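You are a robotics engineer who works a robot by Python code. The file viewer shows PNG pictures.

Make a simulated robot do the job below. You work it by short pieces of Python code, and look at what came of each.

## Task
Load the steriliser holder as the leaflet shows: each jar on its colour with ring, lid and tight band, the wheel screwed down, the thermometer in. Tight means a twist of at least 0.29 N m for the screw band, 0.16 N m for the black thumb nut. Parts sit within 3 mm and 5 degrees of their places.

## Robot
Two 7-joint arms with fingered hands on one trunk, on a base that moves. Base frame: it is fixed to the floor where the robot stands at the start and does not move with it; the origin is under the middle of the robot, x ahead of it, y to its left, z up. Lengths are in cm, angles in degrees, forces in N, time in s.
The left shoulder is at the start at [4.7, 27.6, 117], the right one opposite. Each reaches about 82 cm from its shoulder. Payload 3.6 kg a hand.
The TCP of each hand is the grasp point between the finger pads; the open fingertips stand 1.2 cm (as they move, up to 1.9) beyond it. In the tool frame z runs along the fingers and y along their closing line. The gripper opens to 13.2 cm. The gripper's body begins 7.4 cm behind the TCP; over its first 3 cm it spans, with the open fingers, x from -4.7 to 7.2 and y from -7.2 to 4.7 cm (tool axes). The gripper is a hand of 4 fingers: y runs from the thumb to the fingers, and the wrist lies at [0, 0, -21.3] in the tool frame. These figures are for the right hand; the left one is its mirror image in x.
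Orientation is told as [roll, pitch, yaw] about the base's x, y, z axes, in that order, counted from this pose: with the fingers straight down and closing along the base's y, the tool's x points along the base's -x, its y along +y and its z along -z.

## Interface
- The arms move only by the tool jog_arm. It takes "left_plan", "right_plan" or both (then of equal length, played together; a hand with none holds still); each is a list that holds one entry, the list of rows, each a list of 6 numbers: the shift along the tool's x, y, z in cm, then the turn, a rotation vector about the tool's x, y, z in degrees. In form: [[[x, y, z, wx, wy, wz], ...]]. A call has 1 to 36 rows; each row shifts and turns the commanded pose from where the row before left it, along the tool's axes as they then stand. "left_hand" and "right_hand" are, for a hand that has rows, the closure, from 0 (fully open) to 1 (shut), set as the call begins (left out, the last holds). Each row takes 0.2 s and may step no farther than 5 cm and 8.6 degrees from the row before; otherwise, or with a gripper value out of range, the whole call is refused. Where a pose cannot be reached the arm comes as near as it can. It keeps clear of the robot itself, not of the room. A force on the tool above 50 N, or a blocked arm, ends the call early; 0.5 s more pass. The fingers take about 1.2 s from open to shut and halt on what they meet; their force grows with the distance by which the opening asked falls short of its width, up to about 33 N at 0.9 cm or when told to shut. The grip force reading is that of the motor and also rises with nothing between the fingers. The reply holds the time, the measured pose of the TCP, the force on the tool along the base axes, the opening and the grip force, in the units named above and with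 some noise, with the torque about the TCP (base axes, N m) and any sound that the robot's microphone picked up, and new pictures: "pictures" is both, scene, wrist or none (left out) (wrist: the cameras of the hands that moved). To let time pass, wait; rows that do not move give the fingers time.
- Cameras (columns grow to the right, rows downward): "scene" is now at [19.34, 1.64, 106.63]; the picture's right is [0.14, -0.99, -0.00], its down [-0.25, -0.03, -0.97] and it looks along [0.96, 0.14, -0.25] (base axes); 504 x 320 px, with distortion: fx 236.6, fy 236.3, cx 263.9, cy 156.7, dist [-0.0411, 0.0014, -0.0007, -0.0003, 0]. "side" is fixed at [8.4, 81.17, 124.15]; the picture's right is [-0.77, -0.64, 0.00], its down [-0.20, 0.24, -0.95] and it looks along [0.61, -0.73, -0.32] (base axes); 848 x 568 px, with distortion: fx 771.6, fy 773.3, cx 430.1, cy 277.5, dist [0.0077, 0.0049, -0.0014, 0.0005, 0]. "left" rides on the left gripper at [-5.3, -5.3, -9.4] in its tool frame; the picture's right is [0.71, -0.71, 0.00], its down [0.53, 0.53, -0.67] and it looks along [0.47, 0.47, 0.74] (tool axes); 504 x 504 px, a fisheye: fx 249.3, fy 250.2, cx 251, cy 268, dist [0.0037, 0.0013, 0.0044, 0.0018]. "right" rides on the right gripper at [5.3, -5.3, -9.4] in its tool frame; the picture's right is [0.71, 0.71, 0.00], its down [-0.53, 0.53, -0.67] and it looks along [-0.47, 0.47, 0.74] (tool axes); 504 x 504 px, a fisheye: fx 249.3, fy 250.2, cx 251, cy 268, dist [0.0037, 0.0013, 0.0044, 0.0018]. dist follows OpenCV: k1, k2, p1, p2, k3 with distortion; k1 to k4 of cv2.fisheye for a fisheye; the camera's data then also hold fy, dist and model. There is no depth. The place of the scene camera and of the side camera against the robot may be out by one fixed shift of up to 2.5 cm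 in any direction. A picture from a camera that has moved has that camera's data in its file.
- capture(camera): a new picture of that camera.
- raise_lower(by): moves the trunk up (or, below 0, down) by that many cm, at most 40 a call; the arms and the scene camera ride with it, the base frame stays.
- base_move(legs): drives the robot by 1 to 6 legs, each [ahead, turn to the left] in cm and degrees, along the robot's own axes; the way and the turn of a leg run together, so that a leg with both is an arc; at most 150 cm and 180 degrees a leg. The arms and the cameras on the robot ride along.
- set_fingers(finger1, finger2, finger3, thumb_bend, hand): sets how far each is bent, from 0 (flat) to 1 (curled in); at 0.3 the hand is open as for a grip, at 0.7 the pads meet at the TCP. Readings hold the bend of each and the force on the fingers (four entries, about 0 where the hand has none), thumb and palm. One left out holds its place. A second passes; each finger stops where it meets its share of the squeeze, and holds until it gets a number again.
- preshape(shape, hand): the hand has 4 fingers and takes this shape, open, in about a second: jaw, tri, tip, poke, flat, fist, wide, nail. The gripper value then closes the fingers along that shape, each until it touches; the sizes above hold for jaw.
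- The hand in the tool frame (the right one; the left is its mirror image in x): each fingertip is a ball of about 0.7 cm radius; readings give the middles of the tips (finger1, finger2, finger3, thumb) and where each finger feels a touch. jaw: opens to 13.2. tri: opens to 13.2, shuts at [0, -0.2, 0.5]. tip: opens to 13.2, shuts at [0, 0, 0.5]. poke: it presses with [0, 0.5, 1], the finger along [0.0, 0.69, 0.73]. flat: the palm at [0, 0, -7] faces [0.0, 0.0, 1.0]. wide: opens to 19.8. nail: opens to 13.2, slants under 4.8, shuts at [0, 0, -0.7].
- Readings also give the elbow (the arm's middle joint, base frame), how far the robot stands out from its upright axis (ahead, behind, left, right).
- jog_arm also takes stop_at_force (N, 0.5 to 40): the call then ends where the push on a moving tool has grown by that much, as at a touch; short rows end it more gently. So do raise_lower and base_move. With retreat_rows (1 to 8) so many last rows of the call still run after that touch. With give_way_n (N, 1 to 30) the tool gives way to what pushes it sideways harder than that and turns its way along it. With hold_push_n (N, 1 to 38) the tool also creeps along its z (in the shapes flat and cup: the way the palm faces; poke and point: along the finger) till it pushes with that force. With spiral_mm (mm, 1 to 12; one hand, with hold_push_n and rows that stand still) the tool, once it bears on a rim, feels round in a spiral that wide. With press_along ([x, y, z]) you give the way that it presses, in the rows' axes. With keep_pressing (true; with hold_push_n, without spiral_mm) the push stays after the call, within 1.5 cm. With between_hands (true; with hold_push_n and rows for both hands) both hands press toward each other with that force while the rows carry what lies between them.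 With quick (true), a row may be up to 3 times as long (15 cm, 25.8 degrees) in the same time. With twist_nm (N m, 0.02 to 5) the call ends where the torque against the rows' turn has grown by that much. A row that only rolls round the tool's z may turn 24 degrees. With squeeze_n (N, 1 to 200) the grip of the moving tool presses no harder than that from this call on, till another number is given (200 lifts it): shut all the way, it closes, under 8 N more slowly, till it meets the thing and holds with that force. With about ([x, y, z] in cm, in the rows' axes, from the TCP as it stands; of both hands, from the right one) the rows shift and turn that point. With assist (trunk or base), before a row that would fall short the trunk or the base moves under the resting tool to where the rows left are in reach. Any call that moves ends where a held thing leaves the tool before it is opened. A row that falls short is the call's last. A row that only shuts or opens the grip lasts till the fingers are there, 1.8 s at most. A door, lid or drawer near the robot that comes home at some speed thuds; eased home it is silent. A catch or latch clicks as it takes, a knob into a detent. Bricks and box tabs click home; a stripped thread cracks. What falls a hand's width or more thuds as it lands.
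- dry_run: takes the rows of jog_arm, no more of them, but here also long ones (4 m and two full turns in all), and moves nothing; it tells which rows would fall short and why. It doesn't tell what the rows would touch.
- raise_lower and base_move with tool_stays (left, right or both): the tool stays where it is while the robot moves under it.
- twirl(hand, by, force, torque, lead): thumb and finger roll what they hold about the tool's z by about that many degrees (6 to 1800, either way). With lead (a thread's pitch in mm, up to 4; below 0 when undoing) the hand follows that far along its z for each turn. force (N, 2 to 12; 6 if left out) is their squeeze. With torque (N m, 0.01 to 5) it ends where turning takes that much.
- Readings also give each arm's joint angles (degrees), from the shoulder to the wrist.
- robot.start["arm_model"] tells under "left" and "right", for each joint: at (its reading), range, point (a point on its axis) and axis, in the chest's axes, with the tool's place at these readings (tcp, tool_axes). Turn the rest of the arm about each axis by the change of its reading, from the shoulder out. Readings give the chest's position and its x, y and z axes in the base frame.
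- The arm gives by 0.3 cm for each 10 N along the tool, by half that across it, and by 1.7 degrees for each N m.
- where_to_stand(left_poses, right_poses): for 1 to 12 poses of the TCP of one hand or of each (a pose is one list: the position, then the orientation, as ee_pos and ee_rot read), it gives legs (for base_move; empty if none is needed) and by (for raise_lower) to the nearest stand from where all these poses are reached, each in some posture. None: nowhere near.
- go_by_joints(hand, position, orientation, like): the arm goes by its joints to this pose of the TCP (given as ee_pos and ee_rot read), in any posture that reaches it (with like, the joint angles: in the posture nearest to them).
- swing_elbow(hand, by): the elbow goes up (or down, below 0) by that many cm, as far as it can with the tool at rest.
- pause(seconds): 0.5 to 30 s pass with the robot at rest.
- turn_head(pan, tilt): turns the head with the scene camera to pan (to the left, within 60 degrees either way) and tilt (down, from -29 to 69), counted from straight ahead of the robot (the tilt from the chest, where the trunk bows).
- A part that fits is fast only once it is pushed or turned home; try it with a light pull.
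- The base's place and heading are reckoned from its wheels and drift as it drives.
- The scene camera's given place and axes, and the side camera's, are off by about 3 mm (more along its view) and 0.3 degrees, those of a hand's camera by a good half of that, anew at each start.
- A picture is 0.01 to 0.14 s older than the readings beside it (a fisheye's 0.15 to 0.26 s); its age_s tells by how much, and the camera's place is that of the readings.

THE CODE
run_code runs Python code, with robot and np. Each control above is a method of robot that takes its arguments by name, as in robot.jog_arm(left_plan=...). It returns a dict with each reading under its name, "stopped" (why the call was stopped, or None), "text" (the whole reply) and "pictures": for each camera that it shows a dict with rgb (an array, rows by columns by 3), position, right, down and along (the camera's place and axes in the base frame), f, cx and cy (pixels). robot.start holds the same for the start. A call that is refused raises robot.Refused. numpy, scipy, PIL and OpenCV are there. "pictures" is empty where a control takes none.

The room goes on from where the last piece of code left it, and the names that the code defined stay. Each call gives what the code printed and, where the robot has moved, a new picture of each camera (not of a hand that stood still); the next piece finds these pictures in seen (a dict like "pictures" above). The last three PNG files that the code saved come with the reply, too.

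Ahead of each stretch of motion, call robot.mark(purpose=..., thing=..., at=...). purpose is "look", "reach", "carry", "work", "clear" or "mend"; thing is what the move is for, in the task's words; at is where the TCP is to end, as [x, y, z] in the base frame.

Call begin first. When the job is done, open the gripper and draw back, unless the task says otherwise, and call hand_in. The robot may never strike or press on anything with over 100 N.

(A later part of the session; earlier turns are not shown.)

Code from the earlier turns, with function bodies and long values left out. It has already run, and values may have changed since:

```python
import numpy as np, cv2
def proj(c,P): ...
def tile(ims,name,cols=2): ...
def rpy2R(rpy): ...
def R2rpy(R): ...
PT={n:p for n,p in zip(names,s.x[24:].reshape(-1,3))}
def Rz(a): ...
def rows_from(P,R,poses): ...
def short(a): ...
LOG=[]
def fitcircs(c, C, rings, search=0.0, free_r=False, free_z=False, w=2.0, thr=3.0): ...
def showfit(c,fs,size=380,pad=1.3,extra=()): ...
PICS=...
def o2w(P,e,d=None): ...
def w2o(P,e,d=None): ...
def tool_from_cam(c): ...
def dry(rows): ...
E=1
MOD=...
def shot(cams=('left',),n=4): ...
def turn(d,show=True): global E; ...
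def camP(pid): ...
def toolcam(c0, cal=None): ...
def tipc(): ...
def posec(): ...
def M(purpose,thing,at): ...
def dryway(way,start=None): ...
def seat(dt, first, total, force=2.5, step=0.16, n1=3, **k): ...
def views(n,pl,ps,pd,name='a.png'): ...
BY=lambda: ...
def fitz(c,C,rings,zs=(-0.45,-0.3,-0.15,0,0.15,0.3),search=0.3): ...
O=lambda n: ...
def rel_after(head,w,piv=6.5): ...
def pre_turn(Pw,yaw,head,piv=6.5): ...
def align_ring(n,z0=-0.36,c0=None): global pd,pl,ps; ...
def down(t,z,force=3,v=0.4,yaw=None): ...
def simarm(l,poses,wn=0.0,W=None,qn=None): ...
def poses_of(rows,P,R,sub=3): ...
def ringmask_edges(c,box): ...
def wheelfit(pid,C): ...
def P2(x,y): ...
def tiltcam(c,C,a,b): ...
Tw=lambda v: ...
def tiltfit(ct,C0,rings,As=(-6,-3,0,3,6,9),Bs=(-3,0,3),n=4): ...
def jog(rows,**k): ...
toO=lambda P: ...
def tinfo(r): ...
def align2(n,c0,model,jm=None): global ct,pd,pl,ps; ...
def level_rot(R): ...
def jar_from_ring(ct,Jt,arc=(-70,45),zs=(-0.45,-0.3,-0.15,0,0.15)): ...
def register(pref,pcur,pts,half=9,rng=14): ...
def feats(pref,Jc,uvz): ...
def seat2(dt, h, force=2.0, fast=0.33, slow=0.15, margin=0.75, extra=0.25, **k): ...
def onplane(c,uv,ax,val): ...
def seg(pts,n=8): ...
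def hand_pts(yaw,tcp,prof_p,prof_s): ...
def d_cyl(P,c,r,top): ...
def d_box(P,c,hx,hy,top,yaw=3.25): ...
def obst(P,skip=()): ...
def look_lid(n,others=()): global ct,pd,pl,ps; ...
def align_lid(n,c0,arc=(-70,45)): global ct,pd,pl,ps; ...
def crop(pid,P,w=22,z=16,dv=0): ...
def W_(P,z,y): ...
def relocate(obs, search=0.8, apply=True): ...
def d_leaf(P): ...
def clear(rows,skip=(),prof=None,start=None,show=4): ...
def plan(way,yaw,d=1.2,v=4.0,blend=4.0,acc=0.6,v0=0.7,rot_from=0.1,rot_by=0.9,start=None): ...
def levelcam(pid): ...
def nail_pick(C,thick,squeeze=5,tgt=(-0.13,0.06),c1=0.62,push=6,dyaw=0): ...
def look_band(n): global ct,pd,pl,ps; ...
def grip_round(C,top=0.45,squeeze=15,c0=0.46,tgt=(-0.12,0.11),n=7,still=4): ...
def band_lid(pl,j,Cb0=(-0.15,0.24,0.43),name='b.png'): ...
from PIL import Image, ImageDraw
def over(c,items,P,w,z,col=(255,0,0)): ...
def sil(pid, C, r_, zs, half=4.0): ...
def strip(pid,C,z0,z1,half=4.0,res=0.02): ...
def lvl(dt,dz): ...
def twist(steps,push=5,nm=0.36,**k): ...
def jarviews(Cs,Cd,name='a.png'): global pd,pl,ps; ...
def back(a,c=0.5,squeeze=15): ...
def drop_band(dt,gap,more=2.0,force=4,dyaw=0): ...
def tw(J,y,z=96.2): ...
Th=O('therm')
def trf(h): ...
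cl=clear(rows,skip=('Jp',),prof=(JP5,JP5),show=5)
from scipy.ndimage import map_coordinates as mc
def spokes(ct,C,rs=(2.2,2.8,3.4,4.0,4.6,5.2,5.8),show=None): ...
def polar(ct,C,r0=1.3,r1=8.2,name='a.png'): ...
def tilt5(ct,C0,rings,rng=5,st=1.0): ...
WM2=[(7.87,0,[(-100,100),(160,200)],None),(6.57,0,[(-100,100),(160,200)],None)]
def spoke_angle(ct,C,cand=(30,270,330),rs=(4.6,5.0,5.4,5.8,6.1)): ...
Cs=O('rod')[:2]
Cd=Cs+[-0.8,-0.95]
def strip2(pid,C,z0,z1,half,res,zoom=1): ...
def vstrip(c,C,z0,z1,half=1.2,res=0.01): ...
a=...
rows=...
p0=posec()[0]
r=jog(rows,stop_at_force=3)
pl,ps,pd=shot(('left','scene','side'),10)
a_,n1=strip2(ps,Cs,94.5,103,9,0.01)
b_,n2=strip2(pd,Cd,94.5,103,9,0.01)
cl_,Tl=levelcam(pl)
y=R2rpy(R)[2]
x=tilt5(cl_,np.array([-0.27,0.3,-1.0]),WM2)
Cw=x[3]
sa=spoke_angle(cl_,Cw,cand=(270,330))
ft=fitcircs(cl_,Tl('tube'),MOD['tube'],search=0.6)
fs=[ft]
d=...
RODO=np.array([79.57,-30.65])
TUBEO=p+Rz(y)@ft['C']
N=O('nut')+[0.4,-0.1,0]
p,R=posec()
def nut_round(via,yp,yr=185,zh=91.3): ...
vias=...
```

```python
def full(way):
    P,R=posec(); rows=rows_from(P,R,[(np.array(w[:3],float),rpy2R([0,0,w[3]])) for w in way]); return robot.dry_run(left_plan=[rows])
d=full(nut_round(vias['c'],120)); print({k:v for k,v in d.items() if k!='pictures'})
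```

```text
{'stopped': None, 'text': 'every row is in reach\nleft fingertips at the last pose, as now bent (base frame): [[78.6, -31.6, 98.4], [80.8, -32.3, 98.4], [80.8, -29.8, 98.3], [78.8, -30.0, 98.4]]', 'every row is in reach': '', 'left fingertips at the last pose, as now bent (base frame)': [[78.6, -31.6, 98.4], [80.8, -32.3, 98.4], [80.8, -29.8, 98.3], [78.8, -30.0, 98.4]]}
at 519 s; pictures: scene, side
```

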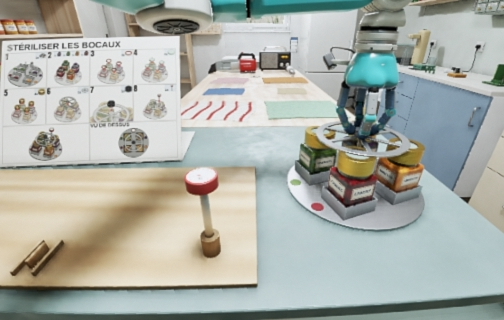

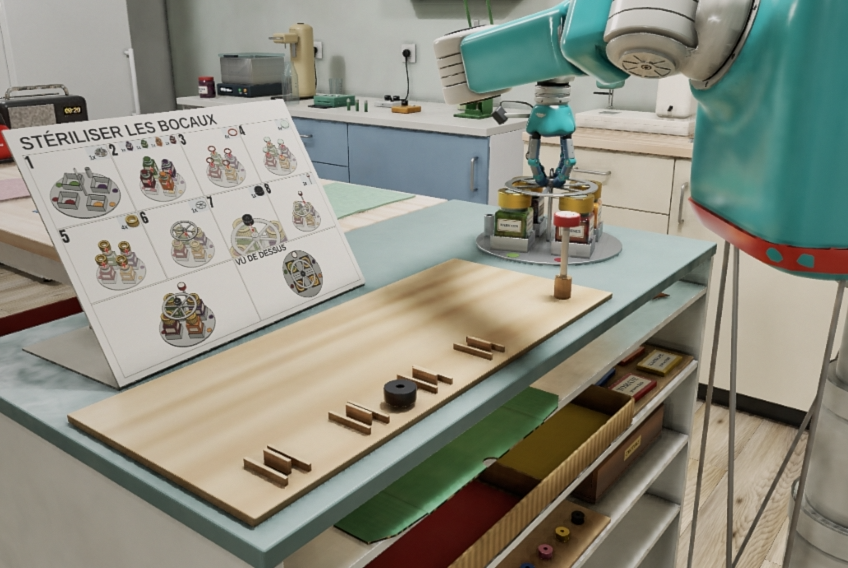

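```python
def simway(way,head=None,show=True):
    P,R=posec()
    if head is not None: way=[way[0]]+trf(head)(way[1:])
    rows=rows_from(P,R,[(np.array(w[:3],float),rpy2R([0,0,w[3]])) for w in way]); n=12
    o=simarm(LOG[-1],poses_of(rows,P,R,n)); Q=np.array([q for q,_ in o])
    if show:
        for i,w in enumerate(way): print('   ',np.round(w,0),np.round(Q[(i+1)*n-1]))
    return Q
for h in (None,-40):
  for k in ('a','c'):
    print(h,k); Q=simway(nut_round(vias[k],120)[:10],h); print('min q6',Q[:,5].min(),'max q2',Q[:,1].max(),'max q4',Q[:,3].max())
p,R=posec(); st=[[p[0],p[1],103,82],[76,-15,103,60]]
for h in (-36,-37.5,-39,-40.5,-42):
    tr=trf(h)
    print(h,'nut',short(dryway(st[:1]+tr(nut_round(vias['c'],120)[1:]))),
     '| therm',short(dryway(st+tr([[70,-8,103,40],[Th[0],Th[1],102.5,40],[Th[0],Th[1],98.3,40],[Th[0],Th[1],102.5,40],[70,-8,103,40]]))),
     '| tube',short(dryway(st+tr([[80,-8,103,40],[TUBEO[0]+1,TUBEO[1]+5,103.5,40],[TUBEO[0],TUBEO[1],103.5,40],[TUBEO[0],TUBEO[1],98.0,40]]))))
```

```text
None a
    [ 80. -30. 103.  82.] [  70.   48.  -53.   77. -100.   99.   77.]
    [ 78. -12. 103.  95.] [ 48.  81. -43. 113. -90.  93.  93.]
    [ 72.  20.  95. 107.] [ 15. 133. -77. 129. -71.  25.  57.]
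    [ 57.  31.  91. 120.] [-15. 129. -94. 135. -77. -19.  55.]
    [ 57.  31.  88. 120.] [-17. 123. -91. 132. -65. -19.  44.]
    [ 57.  31.  92. 120.] [-15. 131. -95. 135. -82. -19.  59.]
    [ 72.  20.  95. 142.] [ -44.  147.  -46.  127. -119.  -19.  155.]
    [ 78. -12. 103. 163.] [-66. 147.  33. 125. -90.  -9. 172.]
    [ 80. -31. 104. 185.] [-66. 147.  59.  72. -52.  65. 170.]
    [ 80. -31. 100. 185.] [-66. 147.  55.  74. -51.  58. 169.]
min q6 -23.818243411809732 max q2 147.0 max q4 135.95876656952396
None c
    [ 80. -30. 103.  82.] [  70.   48.  -53.   77. -100.   99.   77.]
    [ 76. -14. 102.  95.] [ 50.  77. -44. 115. -92.  94.  98.]
    [ 68.  12.  94. 107.] [  10.  128.  -62.  141. -100.   31.   97.]
    [ 57.  31.  91. 120.] [  32.  137. -130.  134. -148.    3.  116.]
    [ 57.  31.  88. 120.] [  47.  134. -142.  130. -151.    7.  117.]
    [ 57.  31.  92. 120.] [  28.  138. -126.  134. -148.    1.  116.]
    [ 68.  12.  94. 142.] [  13.  128.  -64.  141. -100.   32.  132.]
    [ 76. -14. 102. 163.] [ 49.  76. -42. 114. -93.  95. 167.]
    [ 80. -31. 104. 185.] [  65.   43.  -40.   77. -110.  108.  172.]
    [ 80. -31. 100. 185.] [  56.   33.  -25.   76. -128.  114.  172.]
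min q6 1.2427810092227265 max q2 137.81785435375144 max q4 143.28919582485224
-40 a
    [ 80. -30. 103.  82.] [  70.   48.  -53.   77. -100.   99.   77.]
    [ 78. -18. 103.  89.] [ 55.  70. -46. 106. -94.  97.  89.]
    [ 75.  15.  95. 101.] [ 13. 127. -63. 125. -75.  34.  62.]
    [ 62.  27.  91. 114.] [  20.  133. -108.  134. -121.    6.   94.]
    [ 62.  27.  88. 114.] [  37.  129. -124.  131. -132.   10.  102.]
    [ 62.  27.  92. 114.] [  13.  135. -103.  135. -117.    3.   92.]
    [ 75.  15.  95. 136.] [ -46.  147.  -35.  122. -133.  -18.  172.]
    [ 78. -18. 103. 157.] [-62. 147.  47.  96. -57.  57. 144.]
    [ 78. -36. 104. 179.] [-66. 147.  62.  69. -52.  65. 167.]
    [ 78. -36. 100. 179.] [-66. 147.  58.  71. -51.  59. 167.]
min q6 -28.407675138729527 max q2 147.0 max q4 135.39043418560905
-40 c
    [ 80. -30. 103.  82.] [  70.   48.  -53.   77. -100.   99.   77.]
    [ 76. -19. 102.  89.] [ 57.  67. -47. 107. -95.  97.  94.]
    [ 71.   7.  94. 101.] [ 13. 119. -52. 137. -95.  43.  93.]
    [ 62.  27.  91. 114.] [  15.  133. -105.  134. -132.    4.  107.]
    [ 62.  27.  88. 114.] [  31.  128. -119.  131. -140.    9.  112.]
    [ 62.  27.  92. 114.] [  10.  134. -101.  135. -130.    2.  106.]
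    [ 71.   7.  94. 136.] [  8. 120. -48. 136. -95.  42. 128.]
    [ 76. -19. 102. 157.] [ 53.  64. -42. 107. -97. 101. 162.]
    [ 78. -36. 104. 179.] [  73.   36.  -48.   66. -108.  103.  172.]
    [ 78. -36. 100. 179.] [  68.   34.  -46.   66. -113.  101.  172.]
min q6 2.1949698969680718 max q2 134.55031347057627 max q4 140.391648134486
-36 nut ok | therm ok | tube row 6 the arm is stret 1.8
-37.5 nut ok | therm ok | tube ok
-39 nut ok | therm ok | tube ok
-40.5 nut ok | therm ok | tube ok
-42 nut ok | therm ok | tube ok
at 519 s; pictures: scene, side
```

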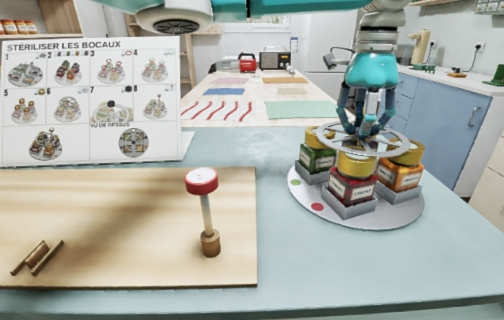

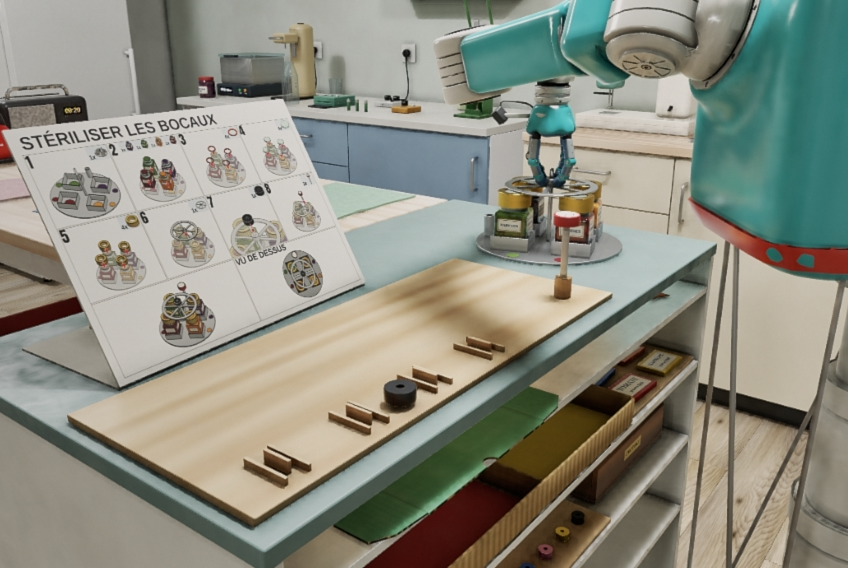

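```python
for l in LOG:
    if 'left_ee_pos' in l and l['left_ee_pos'][0]<64 and l['left_ee_pos'][1]>12 and l['left_ee_pos'][2]<97:
        print(l['clock'],l['left_ee_pos'],l['left_ee_rot'][2],l['robot x, y, heading'],l['left_joint angles'],l['chest position'][2])
print(LOG[-1]['chest position'],LOG[-1]['left_elbow'])
```

```text
94.4 [58.95, 15.04, 89.96] 4.5 [20.14, -10.71, -31.7] [-16.6, 101.3, -21.0, 141.4, -114.0, 58.3, -1.0] 122.91
96.2 [59.2, 15.0, 88.22] 4.6 [20.14, -10.71, -31.7] [-15.3, 96.1, -23.2, 139.2, -116.8, 60.5, -2.7] 122.91
97.7 [59.09, 14.89, 88.28] 4.5 [20.14, -10.71, -31.7] [-15.3, 96.4, -23.1, 139.4, -116.4, 60.2, -2.7] 122.91
111.7 [58.06, 25.38, 90.36] 49.4 [20.13, -10.71, -31.7] [11.8, 123.9, -73.2, 138.4, -113.3, 26.4, 30.6] 122.68
113.2 [58.48, 25.59, 88.28] 49.5 [20.13, -10.71, -31.7] [11.5, 119.5, -73.6, 135.6, -117.0, 27.5, 33.3] 122.68
115.2 [58.55, 25.61, 88.49] 49.3 [20.13, -10.71, -31.7] [11.5, 119.5, -73.6, 135.8, -117.4, 27.5, 33.5] 122.68
129.8 [57.43, 36.02, 90.45] 49.3 [20.13, -10.71, -31.7] [15.5, 127.9, -91.6, 124.6, -74.0, 13.7, -21.9] 122.96
131.4 [57.94, 35.73, 88.37] 49.3 [20.13, -10.71, -31.7] [11.1, 123.7, -88.1, 122.8, -83.8, 11.6, -11.0] 122.96
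133.1 [57.91, 35.86, 88.38] 49.3 [20.13, -10.71, -31.7] [11.2, 123.8, -88.1, 122.9, -83.8, 11.6, -11.1] 122.96
153.2 [56.52, 46.75, 89.97] 4.5 [21.61, -9.17, -50.3] [-60.9, 15.1, 72.7, 100.9, -117.0, 95.9, -108.8] 123.27
155.6 [56.74, 46.78, 88.22] 4.5 [21.61, -9.17, -50.3] [-59.7, 15.0, 70.9, 98.8, -118.5, 93.5, -109.7] 123.27
157.1 [56.68, 46.81, 88.22] 4.5 [21.61, -9.17, -50.3] [-58.4, 14.6, 72.3, 98.9, -119.7, 95.0, -110.4] 123.31
181.3 [63.89, 35.78, 89.27] 19.4 [21.61, -9.17, -50.3] [-58.4, 22.4, 59.7, 115.6, -118.4, 95.3, -68.4] 123.11
182.3 [63.95, 35.86, 88.17] 19.4 [21.61, -9.17, -50.3] [-57.8, 22.1, 58.4, 114.8, -119.5, 94.2, -68.7] 123.11
184.6 [63.99, 35.73, 87.42] 19.4 [21.61, -9.17, -50.3] [-57.3, 21.8, 57.5, 113.9, -120.4, 93.2, -69.2] 123.11
185.9 [63.54, 36.92, 87.33] 19.4 [21.61, -9.17, -50.3] [-56.9, 20.8, 59.5, 112.3, -120.4, 93.9, -72.1] 123.08
190.8 [63.95, 36.24, 87.51] 19.5 [21.61, -9.17, -50.3] [-56.8, 20.6, 59.1, 114.0, -121.1, 93.5, -70.7] 123.08
192.8 [63.94, 36.24, 87.51] 19.5 [21.61, -9.17, -50.3] [-56.8, 20.6, 59.1, 114.0, -121.1, 93.5, -70.7] 123.08
[22.08, -10.54, 122.77] [74.72, -2.02, 117.99]
at 519 s; pictures: none, as the robot has not moved
```

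```python
RODW=o2w(np.r_[RODO,99.66],E); TUBEW=o2w(TUBEO,E); print(RODW,TUBEW,PT['rod'],PT['tube'])
M('clear','wheel',[78,-20,103])
r=jog([[0,0,-0.06,0,0,0],[0,0,-0.06,0,0,0]],show=False,left_hand=0.62,squeeze_n=200); print(r['clock'],r['left_opening'],r['left_finger forces'],r['left_contact_force'],r['left_fingertips'])
assert max(r['left_finger forces'])<1
p,R=posec(); JP62=[(3.2,-0.5),(4.2,1.2),(5.3,3.7),(4.2,8)]
rows=plan([[p[0],p[1],102.9],[78,-19,103]],92,d=0,blend=2.5,rot_from=0.4,rot_by=1.0)
a=short(dry(rows)); cl=clear(rows,prof=(JP62,JP62),show=4); print(len(rows),a,cl); assert a=='ok' and cl[0][1][0]>0.9
M('reach','thumb nut',[N[0],N[1],88.4])
r=jog(rows,show=False)
r=turn(7.0)
pl,ps,pd=shot(('left','scene','side'),8)
relocate([(pl,'dg','dot'),(pl,'therm','therm'),(ps,'dg','dot'),(ps,'dr','dot'),(ps,'therm','therm')],apply=False)
a_,n1=strip2(ps,O('rod')[:2],93,101.5,9,0.01); b_,n2=strip2(pd,Cd,93,101.5,9,0.01); tile([a_,b_],'a.png',1)
```

```text
[ 78.88 -31.7   99.66] [ 88.85 -27.83  90.63] [ 78.7  -31.93  99.65] [ 88.74 -28.    90.63]
520.5 4.5 [0.1, 0.1, 0.0, 0.0, 0.0, 0.0] [-0.1, 0.8, -0.8] [[-1.84, 0.02, 0.01], [0.02, 2.73, 0.22], [2.09, 0.0, 0.15], [0.0, -2.2, 0.1]]
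9 ok [('Jg', (0.57, 0)), ('Jp', (0.89, 0)), ('Jr', (1.08, 0)), ('rod', (1.47, 2))]
Traceback (most recent call last):
  File "code223", line 7, in <module>
    a=short(dry(rows)); cl=clear(rows,prof=(JP62,JP62),show=4); print(len(rows),a,cl); assert a=='ok' and cl[0][1][0]>0.9
                                                                                              ^^^^^^^^^^^^^^^^^^^^^^^^^^^
AssertionError
at 520 s; pictures: scene, left, side
```

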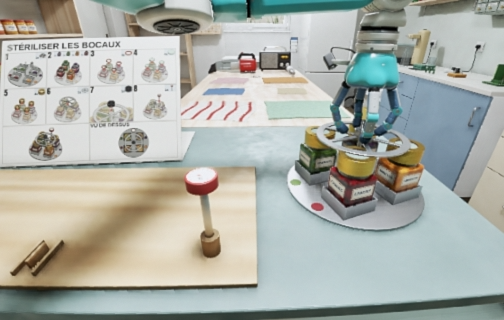

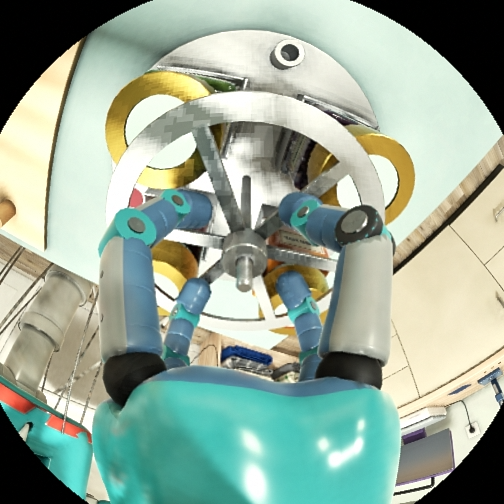

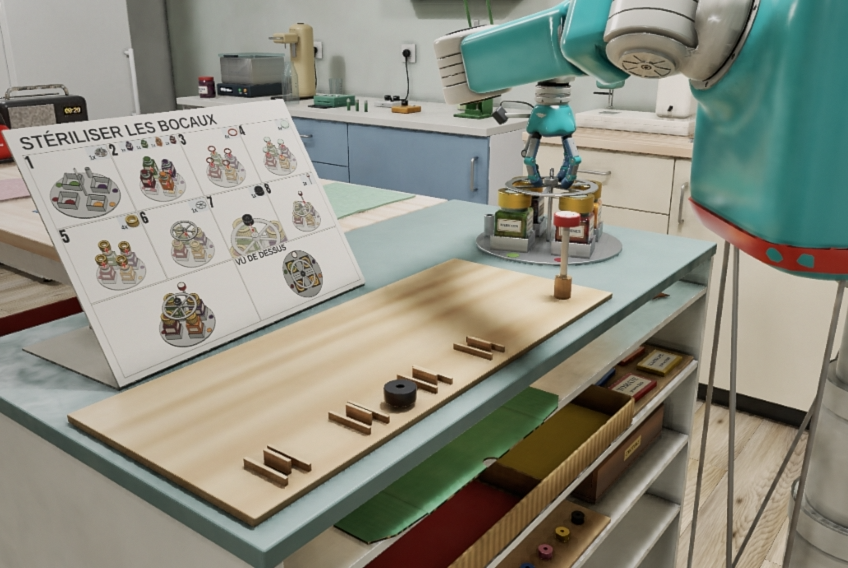

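```python
M('reach','thumb nut',[N[0],N[1],88.4])
r=jog(rows,show=False); print(r['left_fingertips'],r['left_opening'])
r=turn(7.0)
pl,ps,pd=shot(('left','scene','side'),8)
relocate([(pl,'dg','dot'),(pl,'therm','therm'),(ps,'dg','dot'),(ps,'dr','dot'),(ps,'therm','therm')],apply=False)
a_,n1=strip2(ps,O('rod')[:2],93,101.5,9,0.01); b_,n2=strip2(pd,Cd,93,101.5,9,0.01); tile([a_,b_],'a.png',1)
```

```text
[[-3.2, -0.02, 0.49], [0.01, 3.2, 0.51], [3.22, -0.01, 0.59], [0.06, -3.2, 0.49]] 5.02
clock 524.6; stopped None; ee_pos [78.01, -13.05, 103.06]; ee_rot [-0.2, 0.0, 98.5]; contact_force [-0.2, -0.1, -0.5]; wrist_torque [0.02, 0.02, -0.03]; opening 5.02; finger_force 0.1; finger forces [0.0, 0.0, 0.1, 0.0, 0.0, 0.0]; fingertips [[-3.2, -0.02, 0.49], [0.01, 3.2, 0.51], [3.22, -0.01, 0.59], [0.06, -3.2, 0.49]]; joint angles [57.5, 67.6, -47.3, 103.6, -94.5, 97.5, 93.6]; 
base [ 21.55 -10.79 -39.3 ]
left139 dg [ 0.51 -0.37  0.  ] 0.51
left139 therm [0.12 0.09 0.  ] 0.80
scene139 dg [-0.07  0.07  0.  ] 1.00
scene139 dr [-0.1   0.09  0.  ] 1.00
scene139 therm [-0.07  0.06  0.  ] 0.85
DR [-0.21  0.3  -1.33] -> [-0.19  0.12 -1.21] res [[0.14, -0.0], [-0.02, 0.02], [-0.04, 0.02], [-0.05, -0.03]]
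at 525 s; pictures: scene, right, left, side, b.png, a.png
```

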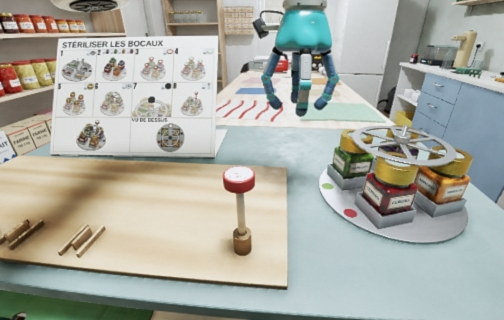

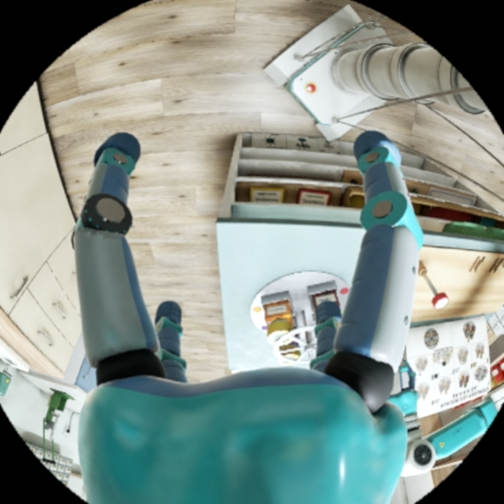

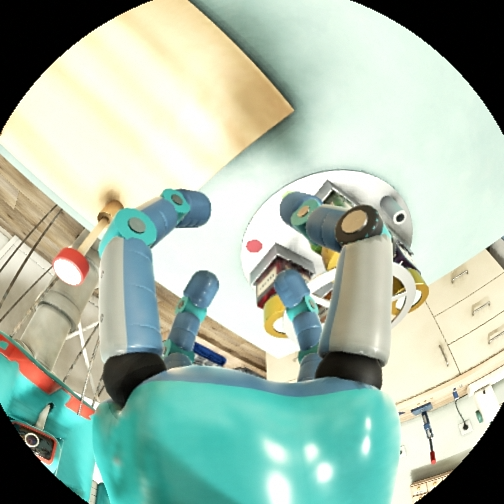

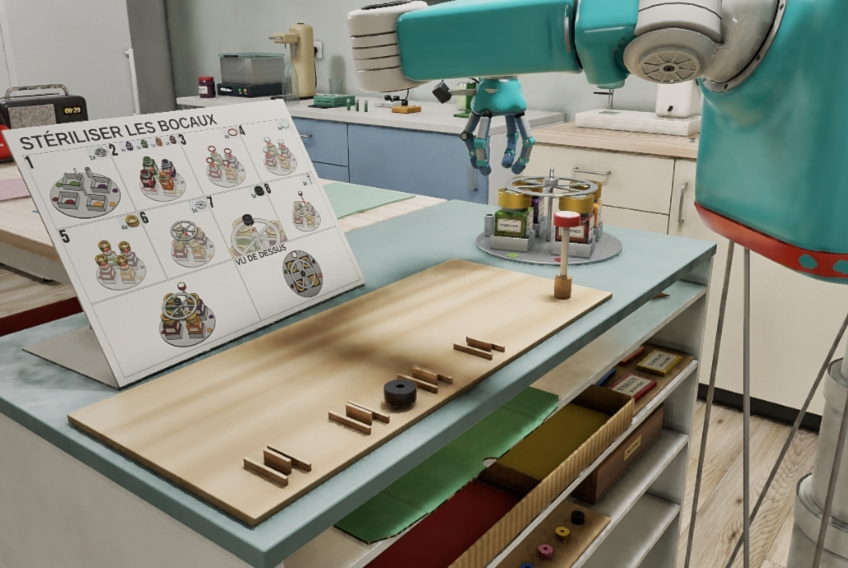

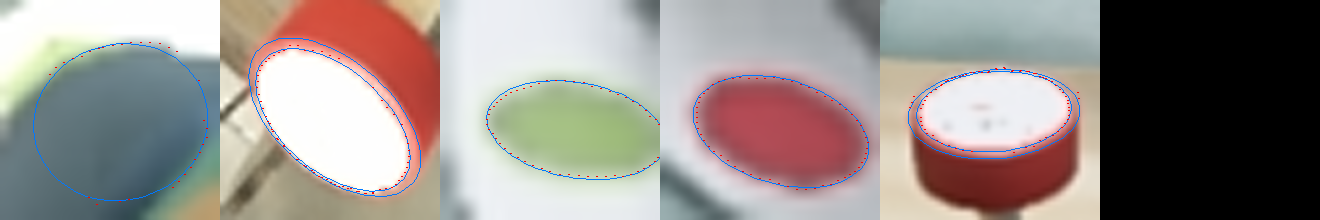

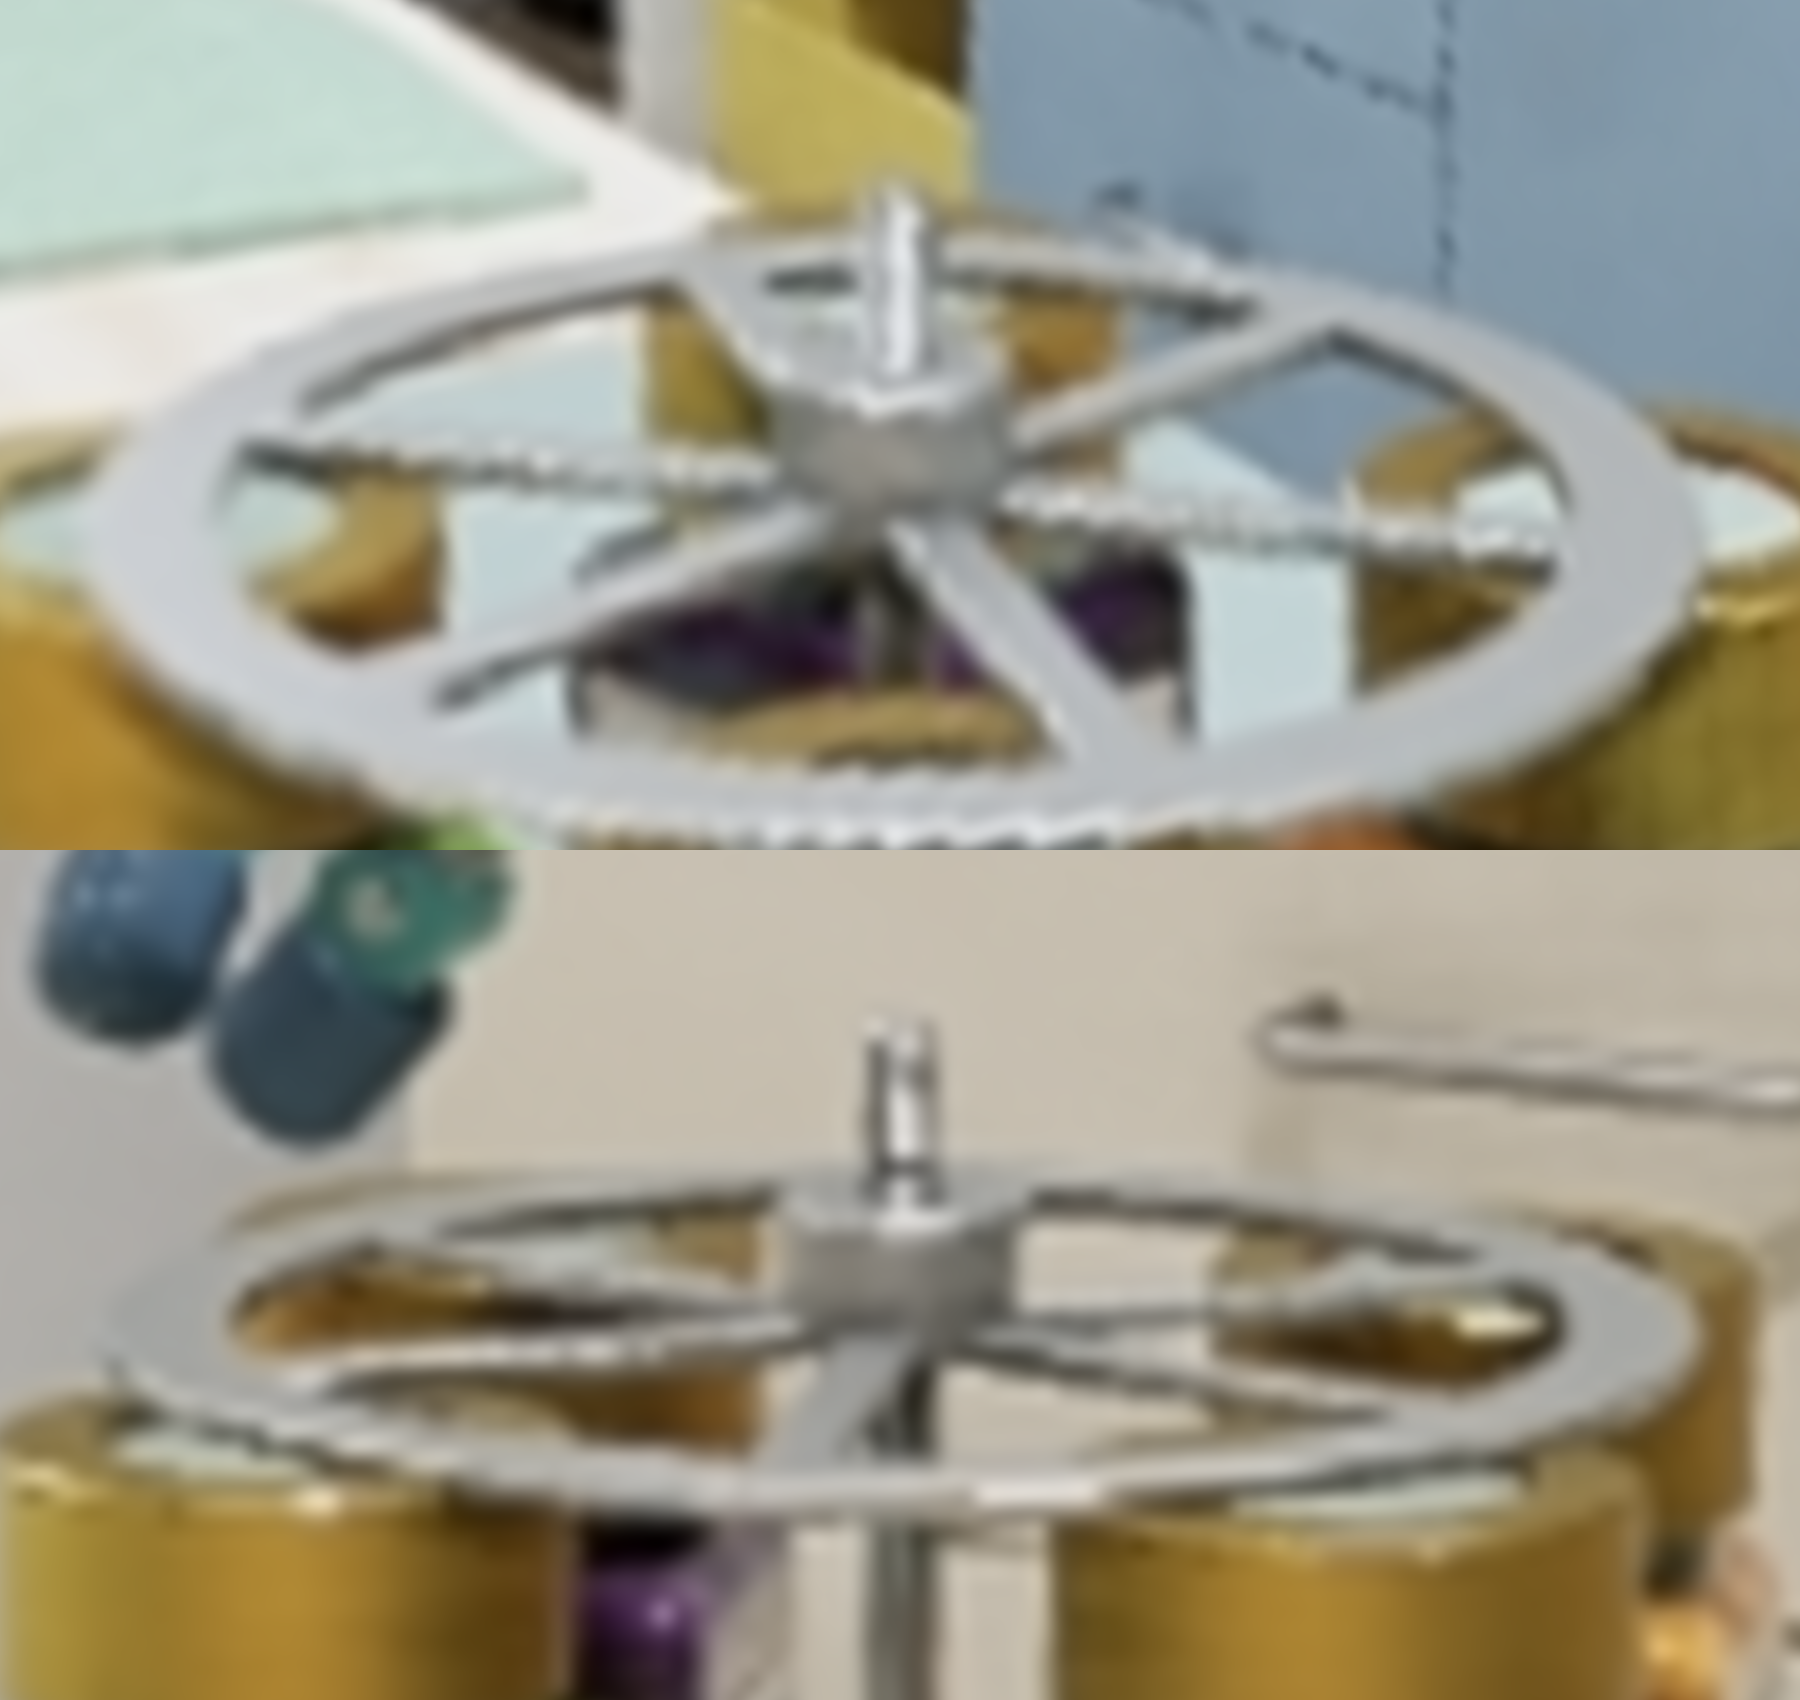

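```python
N=O('nut')+[0.4,0.0,0]; RODO=w2o(RODW,E)[:2]; print(N,RODO)
p,R=posec()
def coarse(rows,start,k=3):
    ps_=poses_of(rows,*start,1); sel=ps_[k-1::k]
    if len(rows)%k: sel.append(ps_[-1])
    return sel
for yp in (105,120,135):
  for via in ([[69,11,94.5]],[[70,8,95.5],[62,24,92.5]],[[72,14,95]]):
    T=N-Rz(yp)@np.array([-0.12,0.11,0])
    rows=plan(via+[[T[0],T[1],92.3],[T[0],T[1],91.1]],yp,d=0.3,blend=4,rot_from=0.0)
    end=poses_of(rows,p,R,1)[-1]; g0=(np.r_[T[:2],88.45],end[1])
    rb=plan([[T[0],T[1],92.3]]+via[::-1]+[[77,-13,103.5],[RODO[0],RODO[1],104],[RODO[0],RODO[1],102]],172,d=0.5,blend=4,start=g0)
    seq=coarse(rows,(p,R),2)+[g0]+coarse(rb,g0,2)
    print(yp,via,len(rows),len(rb),short(dry(rows)),'|',short(dry(rows_from(p,R,seq))) if len(seq)<=36 else len(seq),clear(rows,prof=(JP62,JP62),show=3))
```

```text
[57.21 30.88 88.87] [ 79.57 -30.65]
105 [[69, 11, 94.5]] 22 27 ok | ok [('nut', (1.17, 21)), ('r2', (1.95, 21)), ('r3', (2.11, 21))]
105 [[70, 8, 95.5], [62, 24, 92.5]] 22 27 ok | ok [('nut', (1.17, 21)), ('r2', (1.95, 21)), ('r3', (2.11, 21))]
105 [[72, 14, 95]] 22 28 ok | ok [('nut', (1.17, 21)), ('r2', (1.95, 21)), ('r3', (2.11, 21))]
120 [[69, 11, 94.5]] 22 27 ok | ok [('nut', (1.2, 21)), ('r2', (2.09, 21)), ('r3', (2.2, 21))]
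120 [[70, 8, 95.5], [62, 24, 92.5]] 22 27 ok | ok [('nut', (1.2, 21)), ('r2', (2.09, 21)), ('r3', (2.2, 21))]
120 [[72, 14, 95]] 22 28 ok | ok [('nut', (1.2, 21)), ('r2', (2.09, 21)), ('r3', (2.2, 21))]
135 [[69, 11, 94.5]] 22 27 ok | ok [('nut', (1.24, 21)), ('r2', (2.23, 21)), ('r3', (2.39, 21))]
135 [[70, 8, 95.5], [62, 24, 92.5]] 22 27 ok | ok [('nut', (1.24, 21)), ('r2', (2.23, 21)), ('r3', (2.39, 21))]
135 [[72, 14, 95]] 22 28 ok | ok [('nut', (1.24, 21)), ('r2', (2.23, 21)), ('r3', (2.39, 21))]
at 525 s; pictures: scene, side
```

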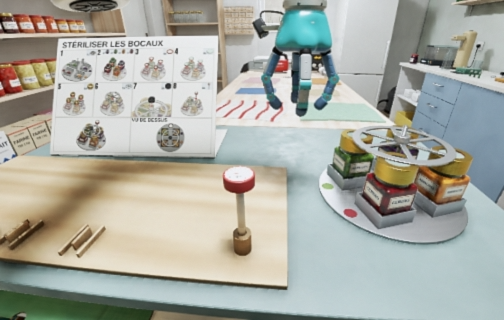

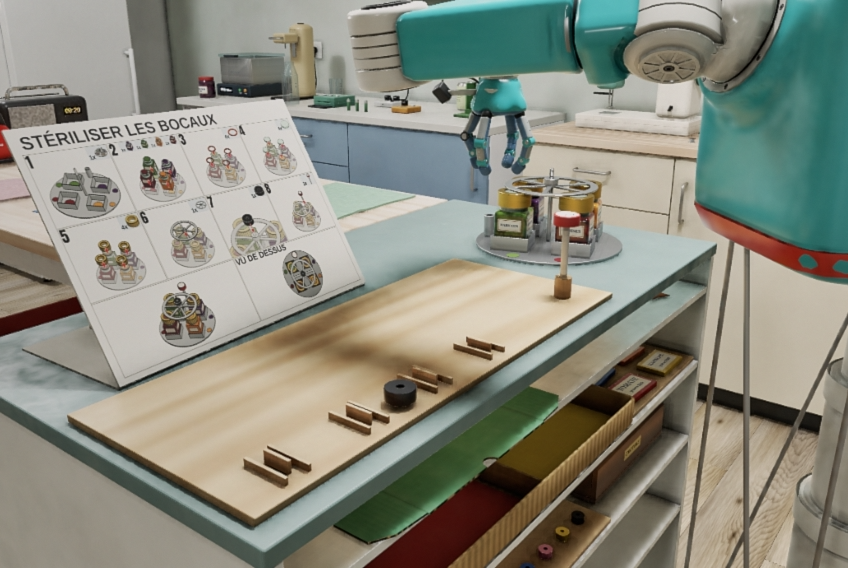

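```python
yp=120; T=N-Rz(yp)@np.array([-0.12,0.11,0])
rows=plan([[69,11,95.0],[T[0],T[1],92.7],[T[0],T[1],91.3]],yp,d=0.3,blend=4,rot_from=0.0,v=3.6)
assert short(dry(rows))=='ok'
r=jog(rows)
pl,ps,pd=shot(('left','scene','side'),8)
ct=toolcam(PICS[pl][0]); p,R=tool_from_cam(PICS[pl][0]); print(p,R2rpy(R))
NM=[(1.55,-0.03,(100,260),None),(1.55,-1.97,(-70,70),None)]
f=fitcircs(ct,np.array([-0.12,0.11,88.87-p[2]]),NM,search=0.8); g=fitz(ct,f['C'],NM); print(f['C'],f['inl'],g['C'],g['inl'])
showfit(ct,[f],900,2.2).save('b.png')
```

```text
clock 529.4; stopped None; ee_pos [57.29, 31.06, 91.33]; ee_rot [0.4, 0.1, 119.9]; contact_force [-0.3, 0.2, 0.2]; wrist_torque [-0.01, -0.03, -0.04]; opening 5.02; finger_force 0.0; finger forces [0.0, 0.0, 0.1, 0.1, 0.1, 0.0]; fingertips [[-3.2, -0.02, 0.49], [0.01, 3.2, 0.51], [3.22, -0.01, 0.59], [0.06, -3.2, 0.49]]; joint angles [16.5, 132.5, -104.9, 134.0, -117.8, 4.8, 91.9]; 
  * left joints allow a turn about the tool's z of [310.0, -110.0]
[57.3 31.1 91.3] [  0.34   0.12 119.91]
[-0.33  0.29 -2.43] 0.594059405940594 [-0.44  0.41 -2.77] 0.8415841584158416
at 529 s; pictures: scene, left, side, b.png
```

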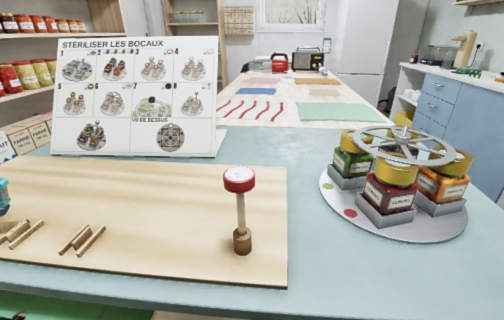

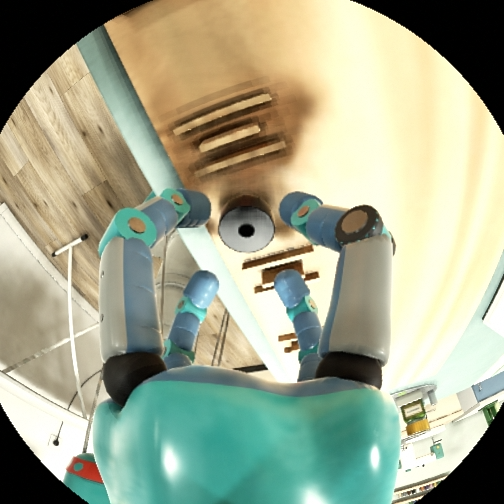

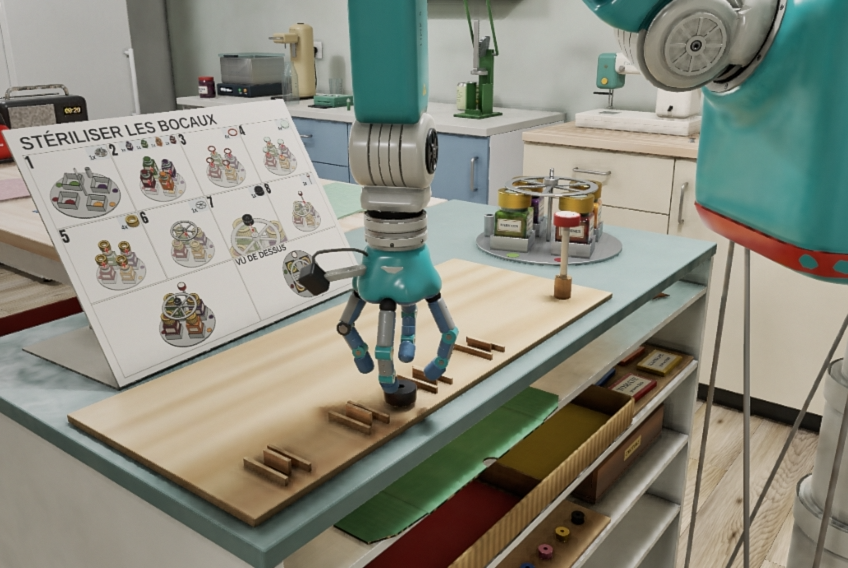

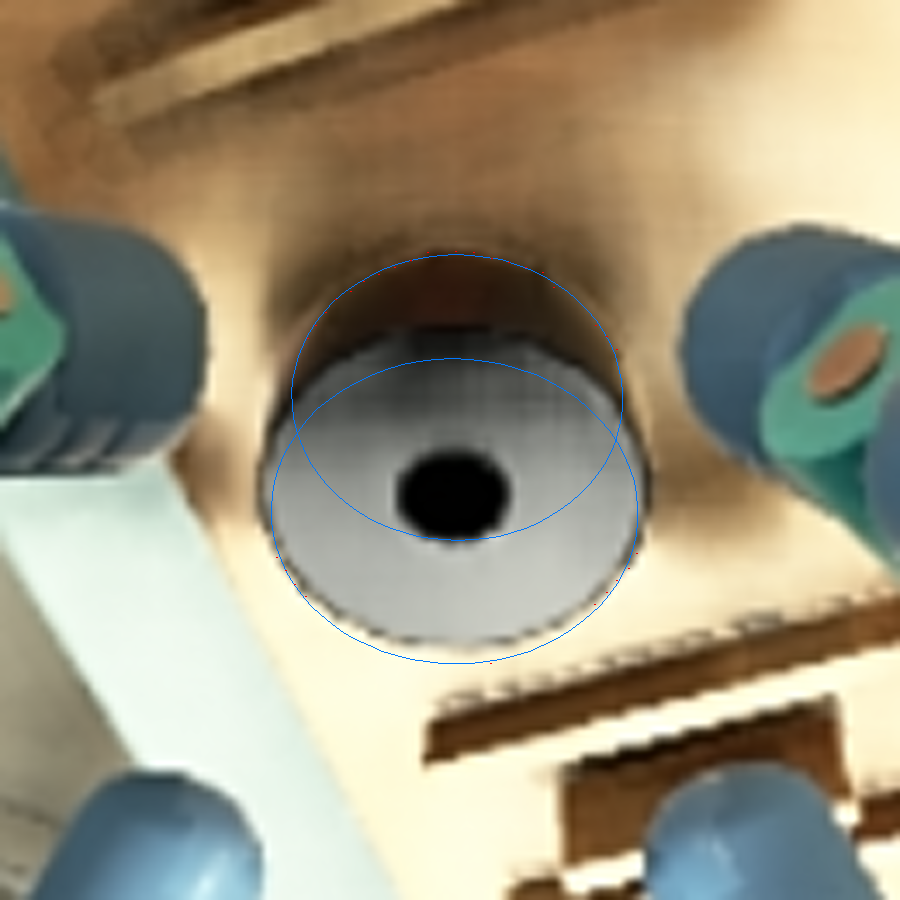

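```python
c=camP('side139'); print(c['position'])
def strip3(c,C,z0,z1,half,res):
    img=c['rgb'].astype(float); v=np.array(C)[:2]-c['position'][:2]; D=np.linalg.norm(v); v/=D; n=np.array([v[1],-v[0],0])
    s=np.arange(-half,half,res); zz=np.arange(z1,z0,-res)
    P=np.r_[C[:2],0][None,None]+s[None,:,None]*n+zz[:,None,None]*np.array([0,0,1.])
    U=proj(c,P.reshape(-1,3)).reshape(len(zz),len(s),2)
    im=np.stack([mc(img[...,k],[U[...,1],U[...,0]],order=3) for k in range(3)],2)
    print('tan of view',(c['position'][2]-C[2])/D)
    return Image.fromarray(np.clip(im,0,255).astype(np.uint8))
strip3(c,PT['nut'],85,90,2.5,0.005).save('a.png')
for h in (1.3,1.45,1.6):
    zt=86.87+h-p[2]
    best=None
    for r_ in (1.6,1.65,1.7,1.75,1.8):
        f=fitcircs(ct,np.array([-0.33-(2-h)*0.35,0.29+(2-h)*0.35,zt]),[(r_,-0.03,(80,280),None),(r_,-h+0.03,(-70,70),None),(0.5*r_/1.68,0,None,None)],search=0.4)
        print(h,r_,np.round(f['C'],2),'%.2f %.2f'%(f['inl'],f['rms']))
```

```text
[  9.74  82.34 123.99]
tan of view 0.49712245348937006
1.3 1.6 [-0.46  0.45 -3.13] 0.79 0.30
1.3 1.65 [-0.45  0.44 -3.13] 0.89 0.28
1.3 1.7 [-0.47  0.47 -3.13] 0.76 0.37
1.3 1.75 [-0.47  0.46 -3.13] 0.78 0.37
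1.3 1.8 [-0.43  0.41 -3.13] 0.64 0.30
1.45 1.6 [-0.39  0.37 -2.98] 0.94 0.27
1.45 1.65 [-0.39  0.38 -2.98] 0.78 0.32
1.45 1.7 [-0.41  0.4  -2.98] 0.75 0.35
1.45 1.75 [-0.39  0.37 -2.98] 0.76 0.38
1.45 1.8 [-0.35  0.32 -2.98] 0.55 0.34
1.6 1.6 [-0.32  0.31 -2.83] 0.83 0.25
1.6 1.65 [-0.33  0.32 -2.83] 0.68 0.36
1.6 1.7 [-0.34  0.32 -2.83] 0.81 0.35
1.6 1.75 [-0.29  0.27 -2.83] 0.63 0.30
1.6 1.8 [-0.24  0.3  -2.83] 0.55 0.35
at 529 s; pictures: a.png
```

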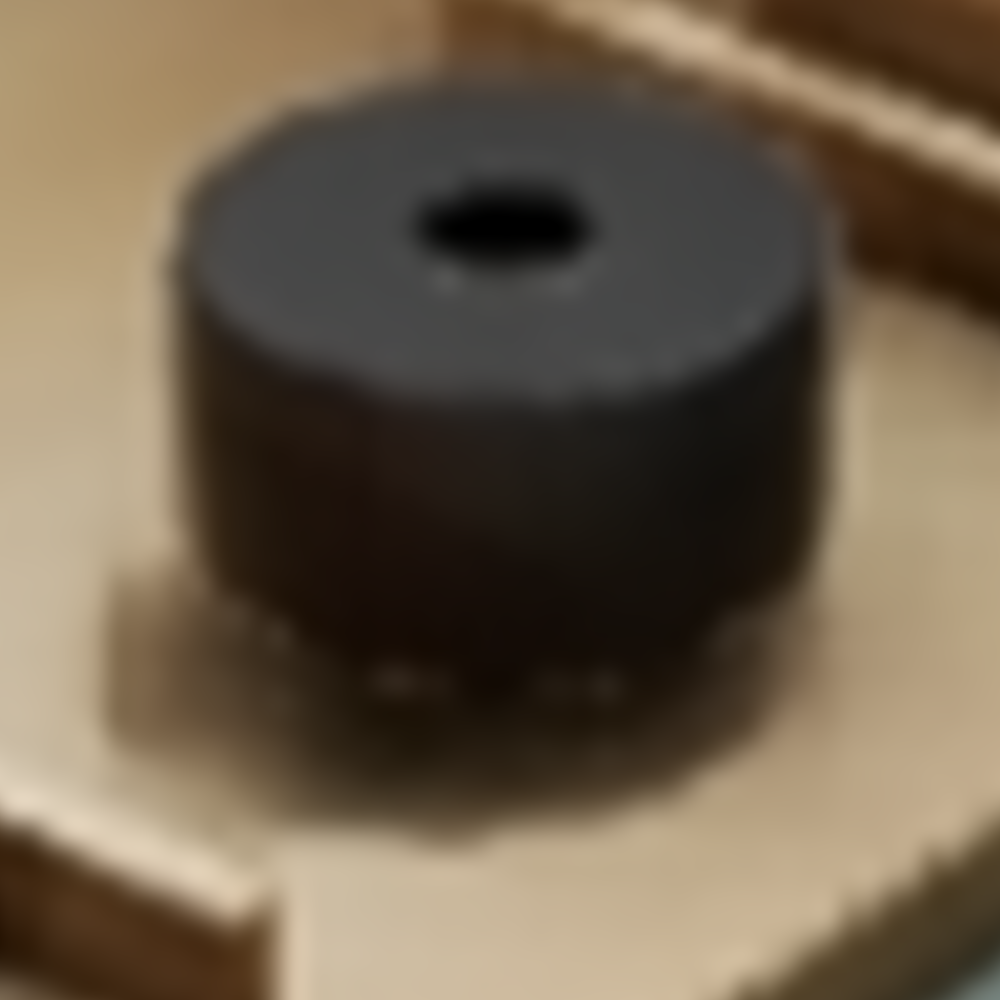

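```python
NM=[(1.66,-0.03,(80,280),None),(1.66,-1.4,(-70,70),None),(0.48,0,None,None)]
f=fitcircs(ct,np.array([-0.15,0.15,88.87-p[2]]),NM,search=0.4); g=fitz(ct,f['C'],NM); print(f['C'],f['inl'],g['C'],g['inl'])
assert np.linalg.norm(f['C']-g['C'])<0.4
r=grip_round((f['C']+g['C'])/2,top=0.3,squeeze=14,c0=None,n=6,still=5)
pl=shot(('left',),8); ct=toolcam(PICS[pl][0]); NH=[(1.66,-0.03,[(160,200),(75,105),(255,285)],None),(1.66,-1.4,(-12,12),None),(0.48,0,None,None)]
f0=fitz(ct,np.array([-0.12,0.12,0.3]),NH,zs=(-0.15,0,0.15),search=0.25); print(f0['C'],f0['inl'],tipc())
showfit(ct,[f0],900,2.2).save('b.png')
```

```text
[-0.15  0.12 -2.43] 0.8803418803418803 [-0.15  0.13 -2.44] 0.8888888888888888
[57.11 30.96 88.59] 5.02 [0.1, 0.0, 0.0, 0.0, 0.0, 0.0] [0.1, -0.5, -0.6]
clock 533.3; stopped None; ee_pos [57.21, 31.01, 88.6]; ee_rot [-0.4, -0.2, 119.9]; contact_force [-0.3, -0.2, 0.7]; wrist_torque [-0.01, 0.03, -0.02]; opening 2.82; finger_force 14.1; finger forces [11.9, 11.7, 12.8, 0.0, 11.8, 0.1]; fingertips [[-2.1, 0.02, 0.47], [0.02, 2.03, 0.41], [1.93, 0.01, 0.52], [0.01, -1.89, 0.51]]; joint angles [36.1, 129.0, -121.7, 131.7, -130.3, 11.4, 101.0]; 
  * left_mean force [-0.07, 0.03, 0.04]
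  * left_touch [[-1.65, -0.03, 0.57], [-0.06, 1.72, 0.45], [1.48, 0.07, 0.51], [0.1, -1.49, 0.47]]
  * right_mean force [0.0, -0.05, -0.04]
  * left joints allow a turn about the tool's z of [310.0, -100.0]
contacts (inward, below): [(0.45, 0.1), (0.31, 0.04), (0.45, -0.01), (0.4, -0.04)]
[-0.16  0.29  0.22] 0.9074074074074074 [0.09 0.07]
at 533 s; pictures: scene, left, side, b.png
```

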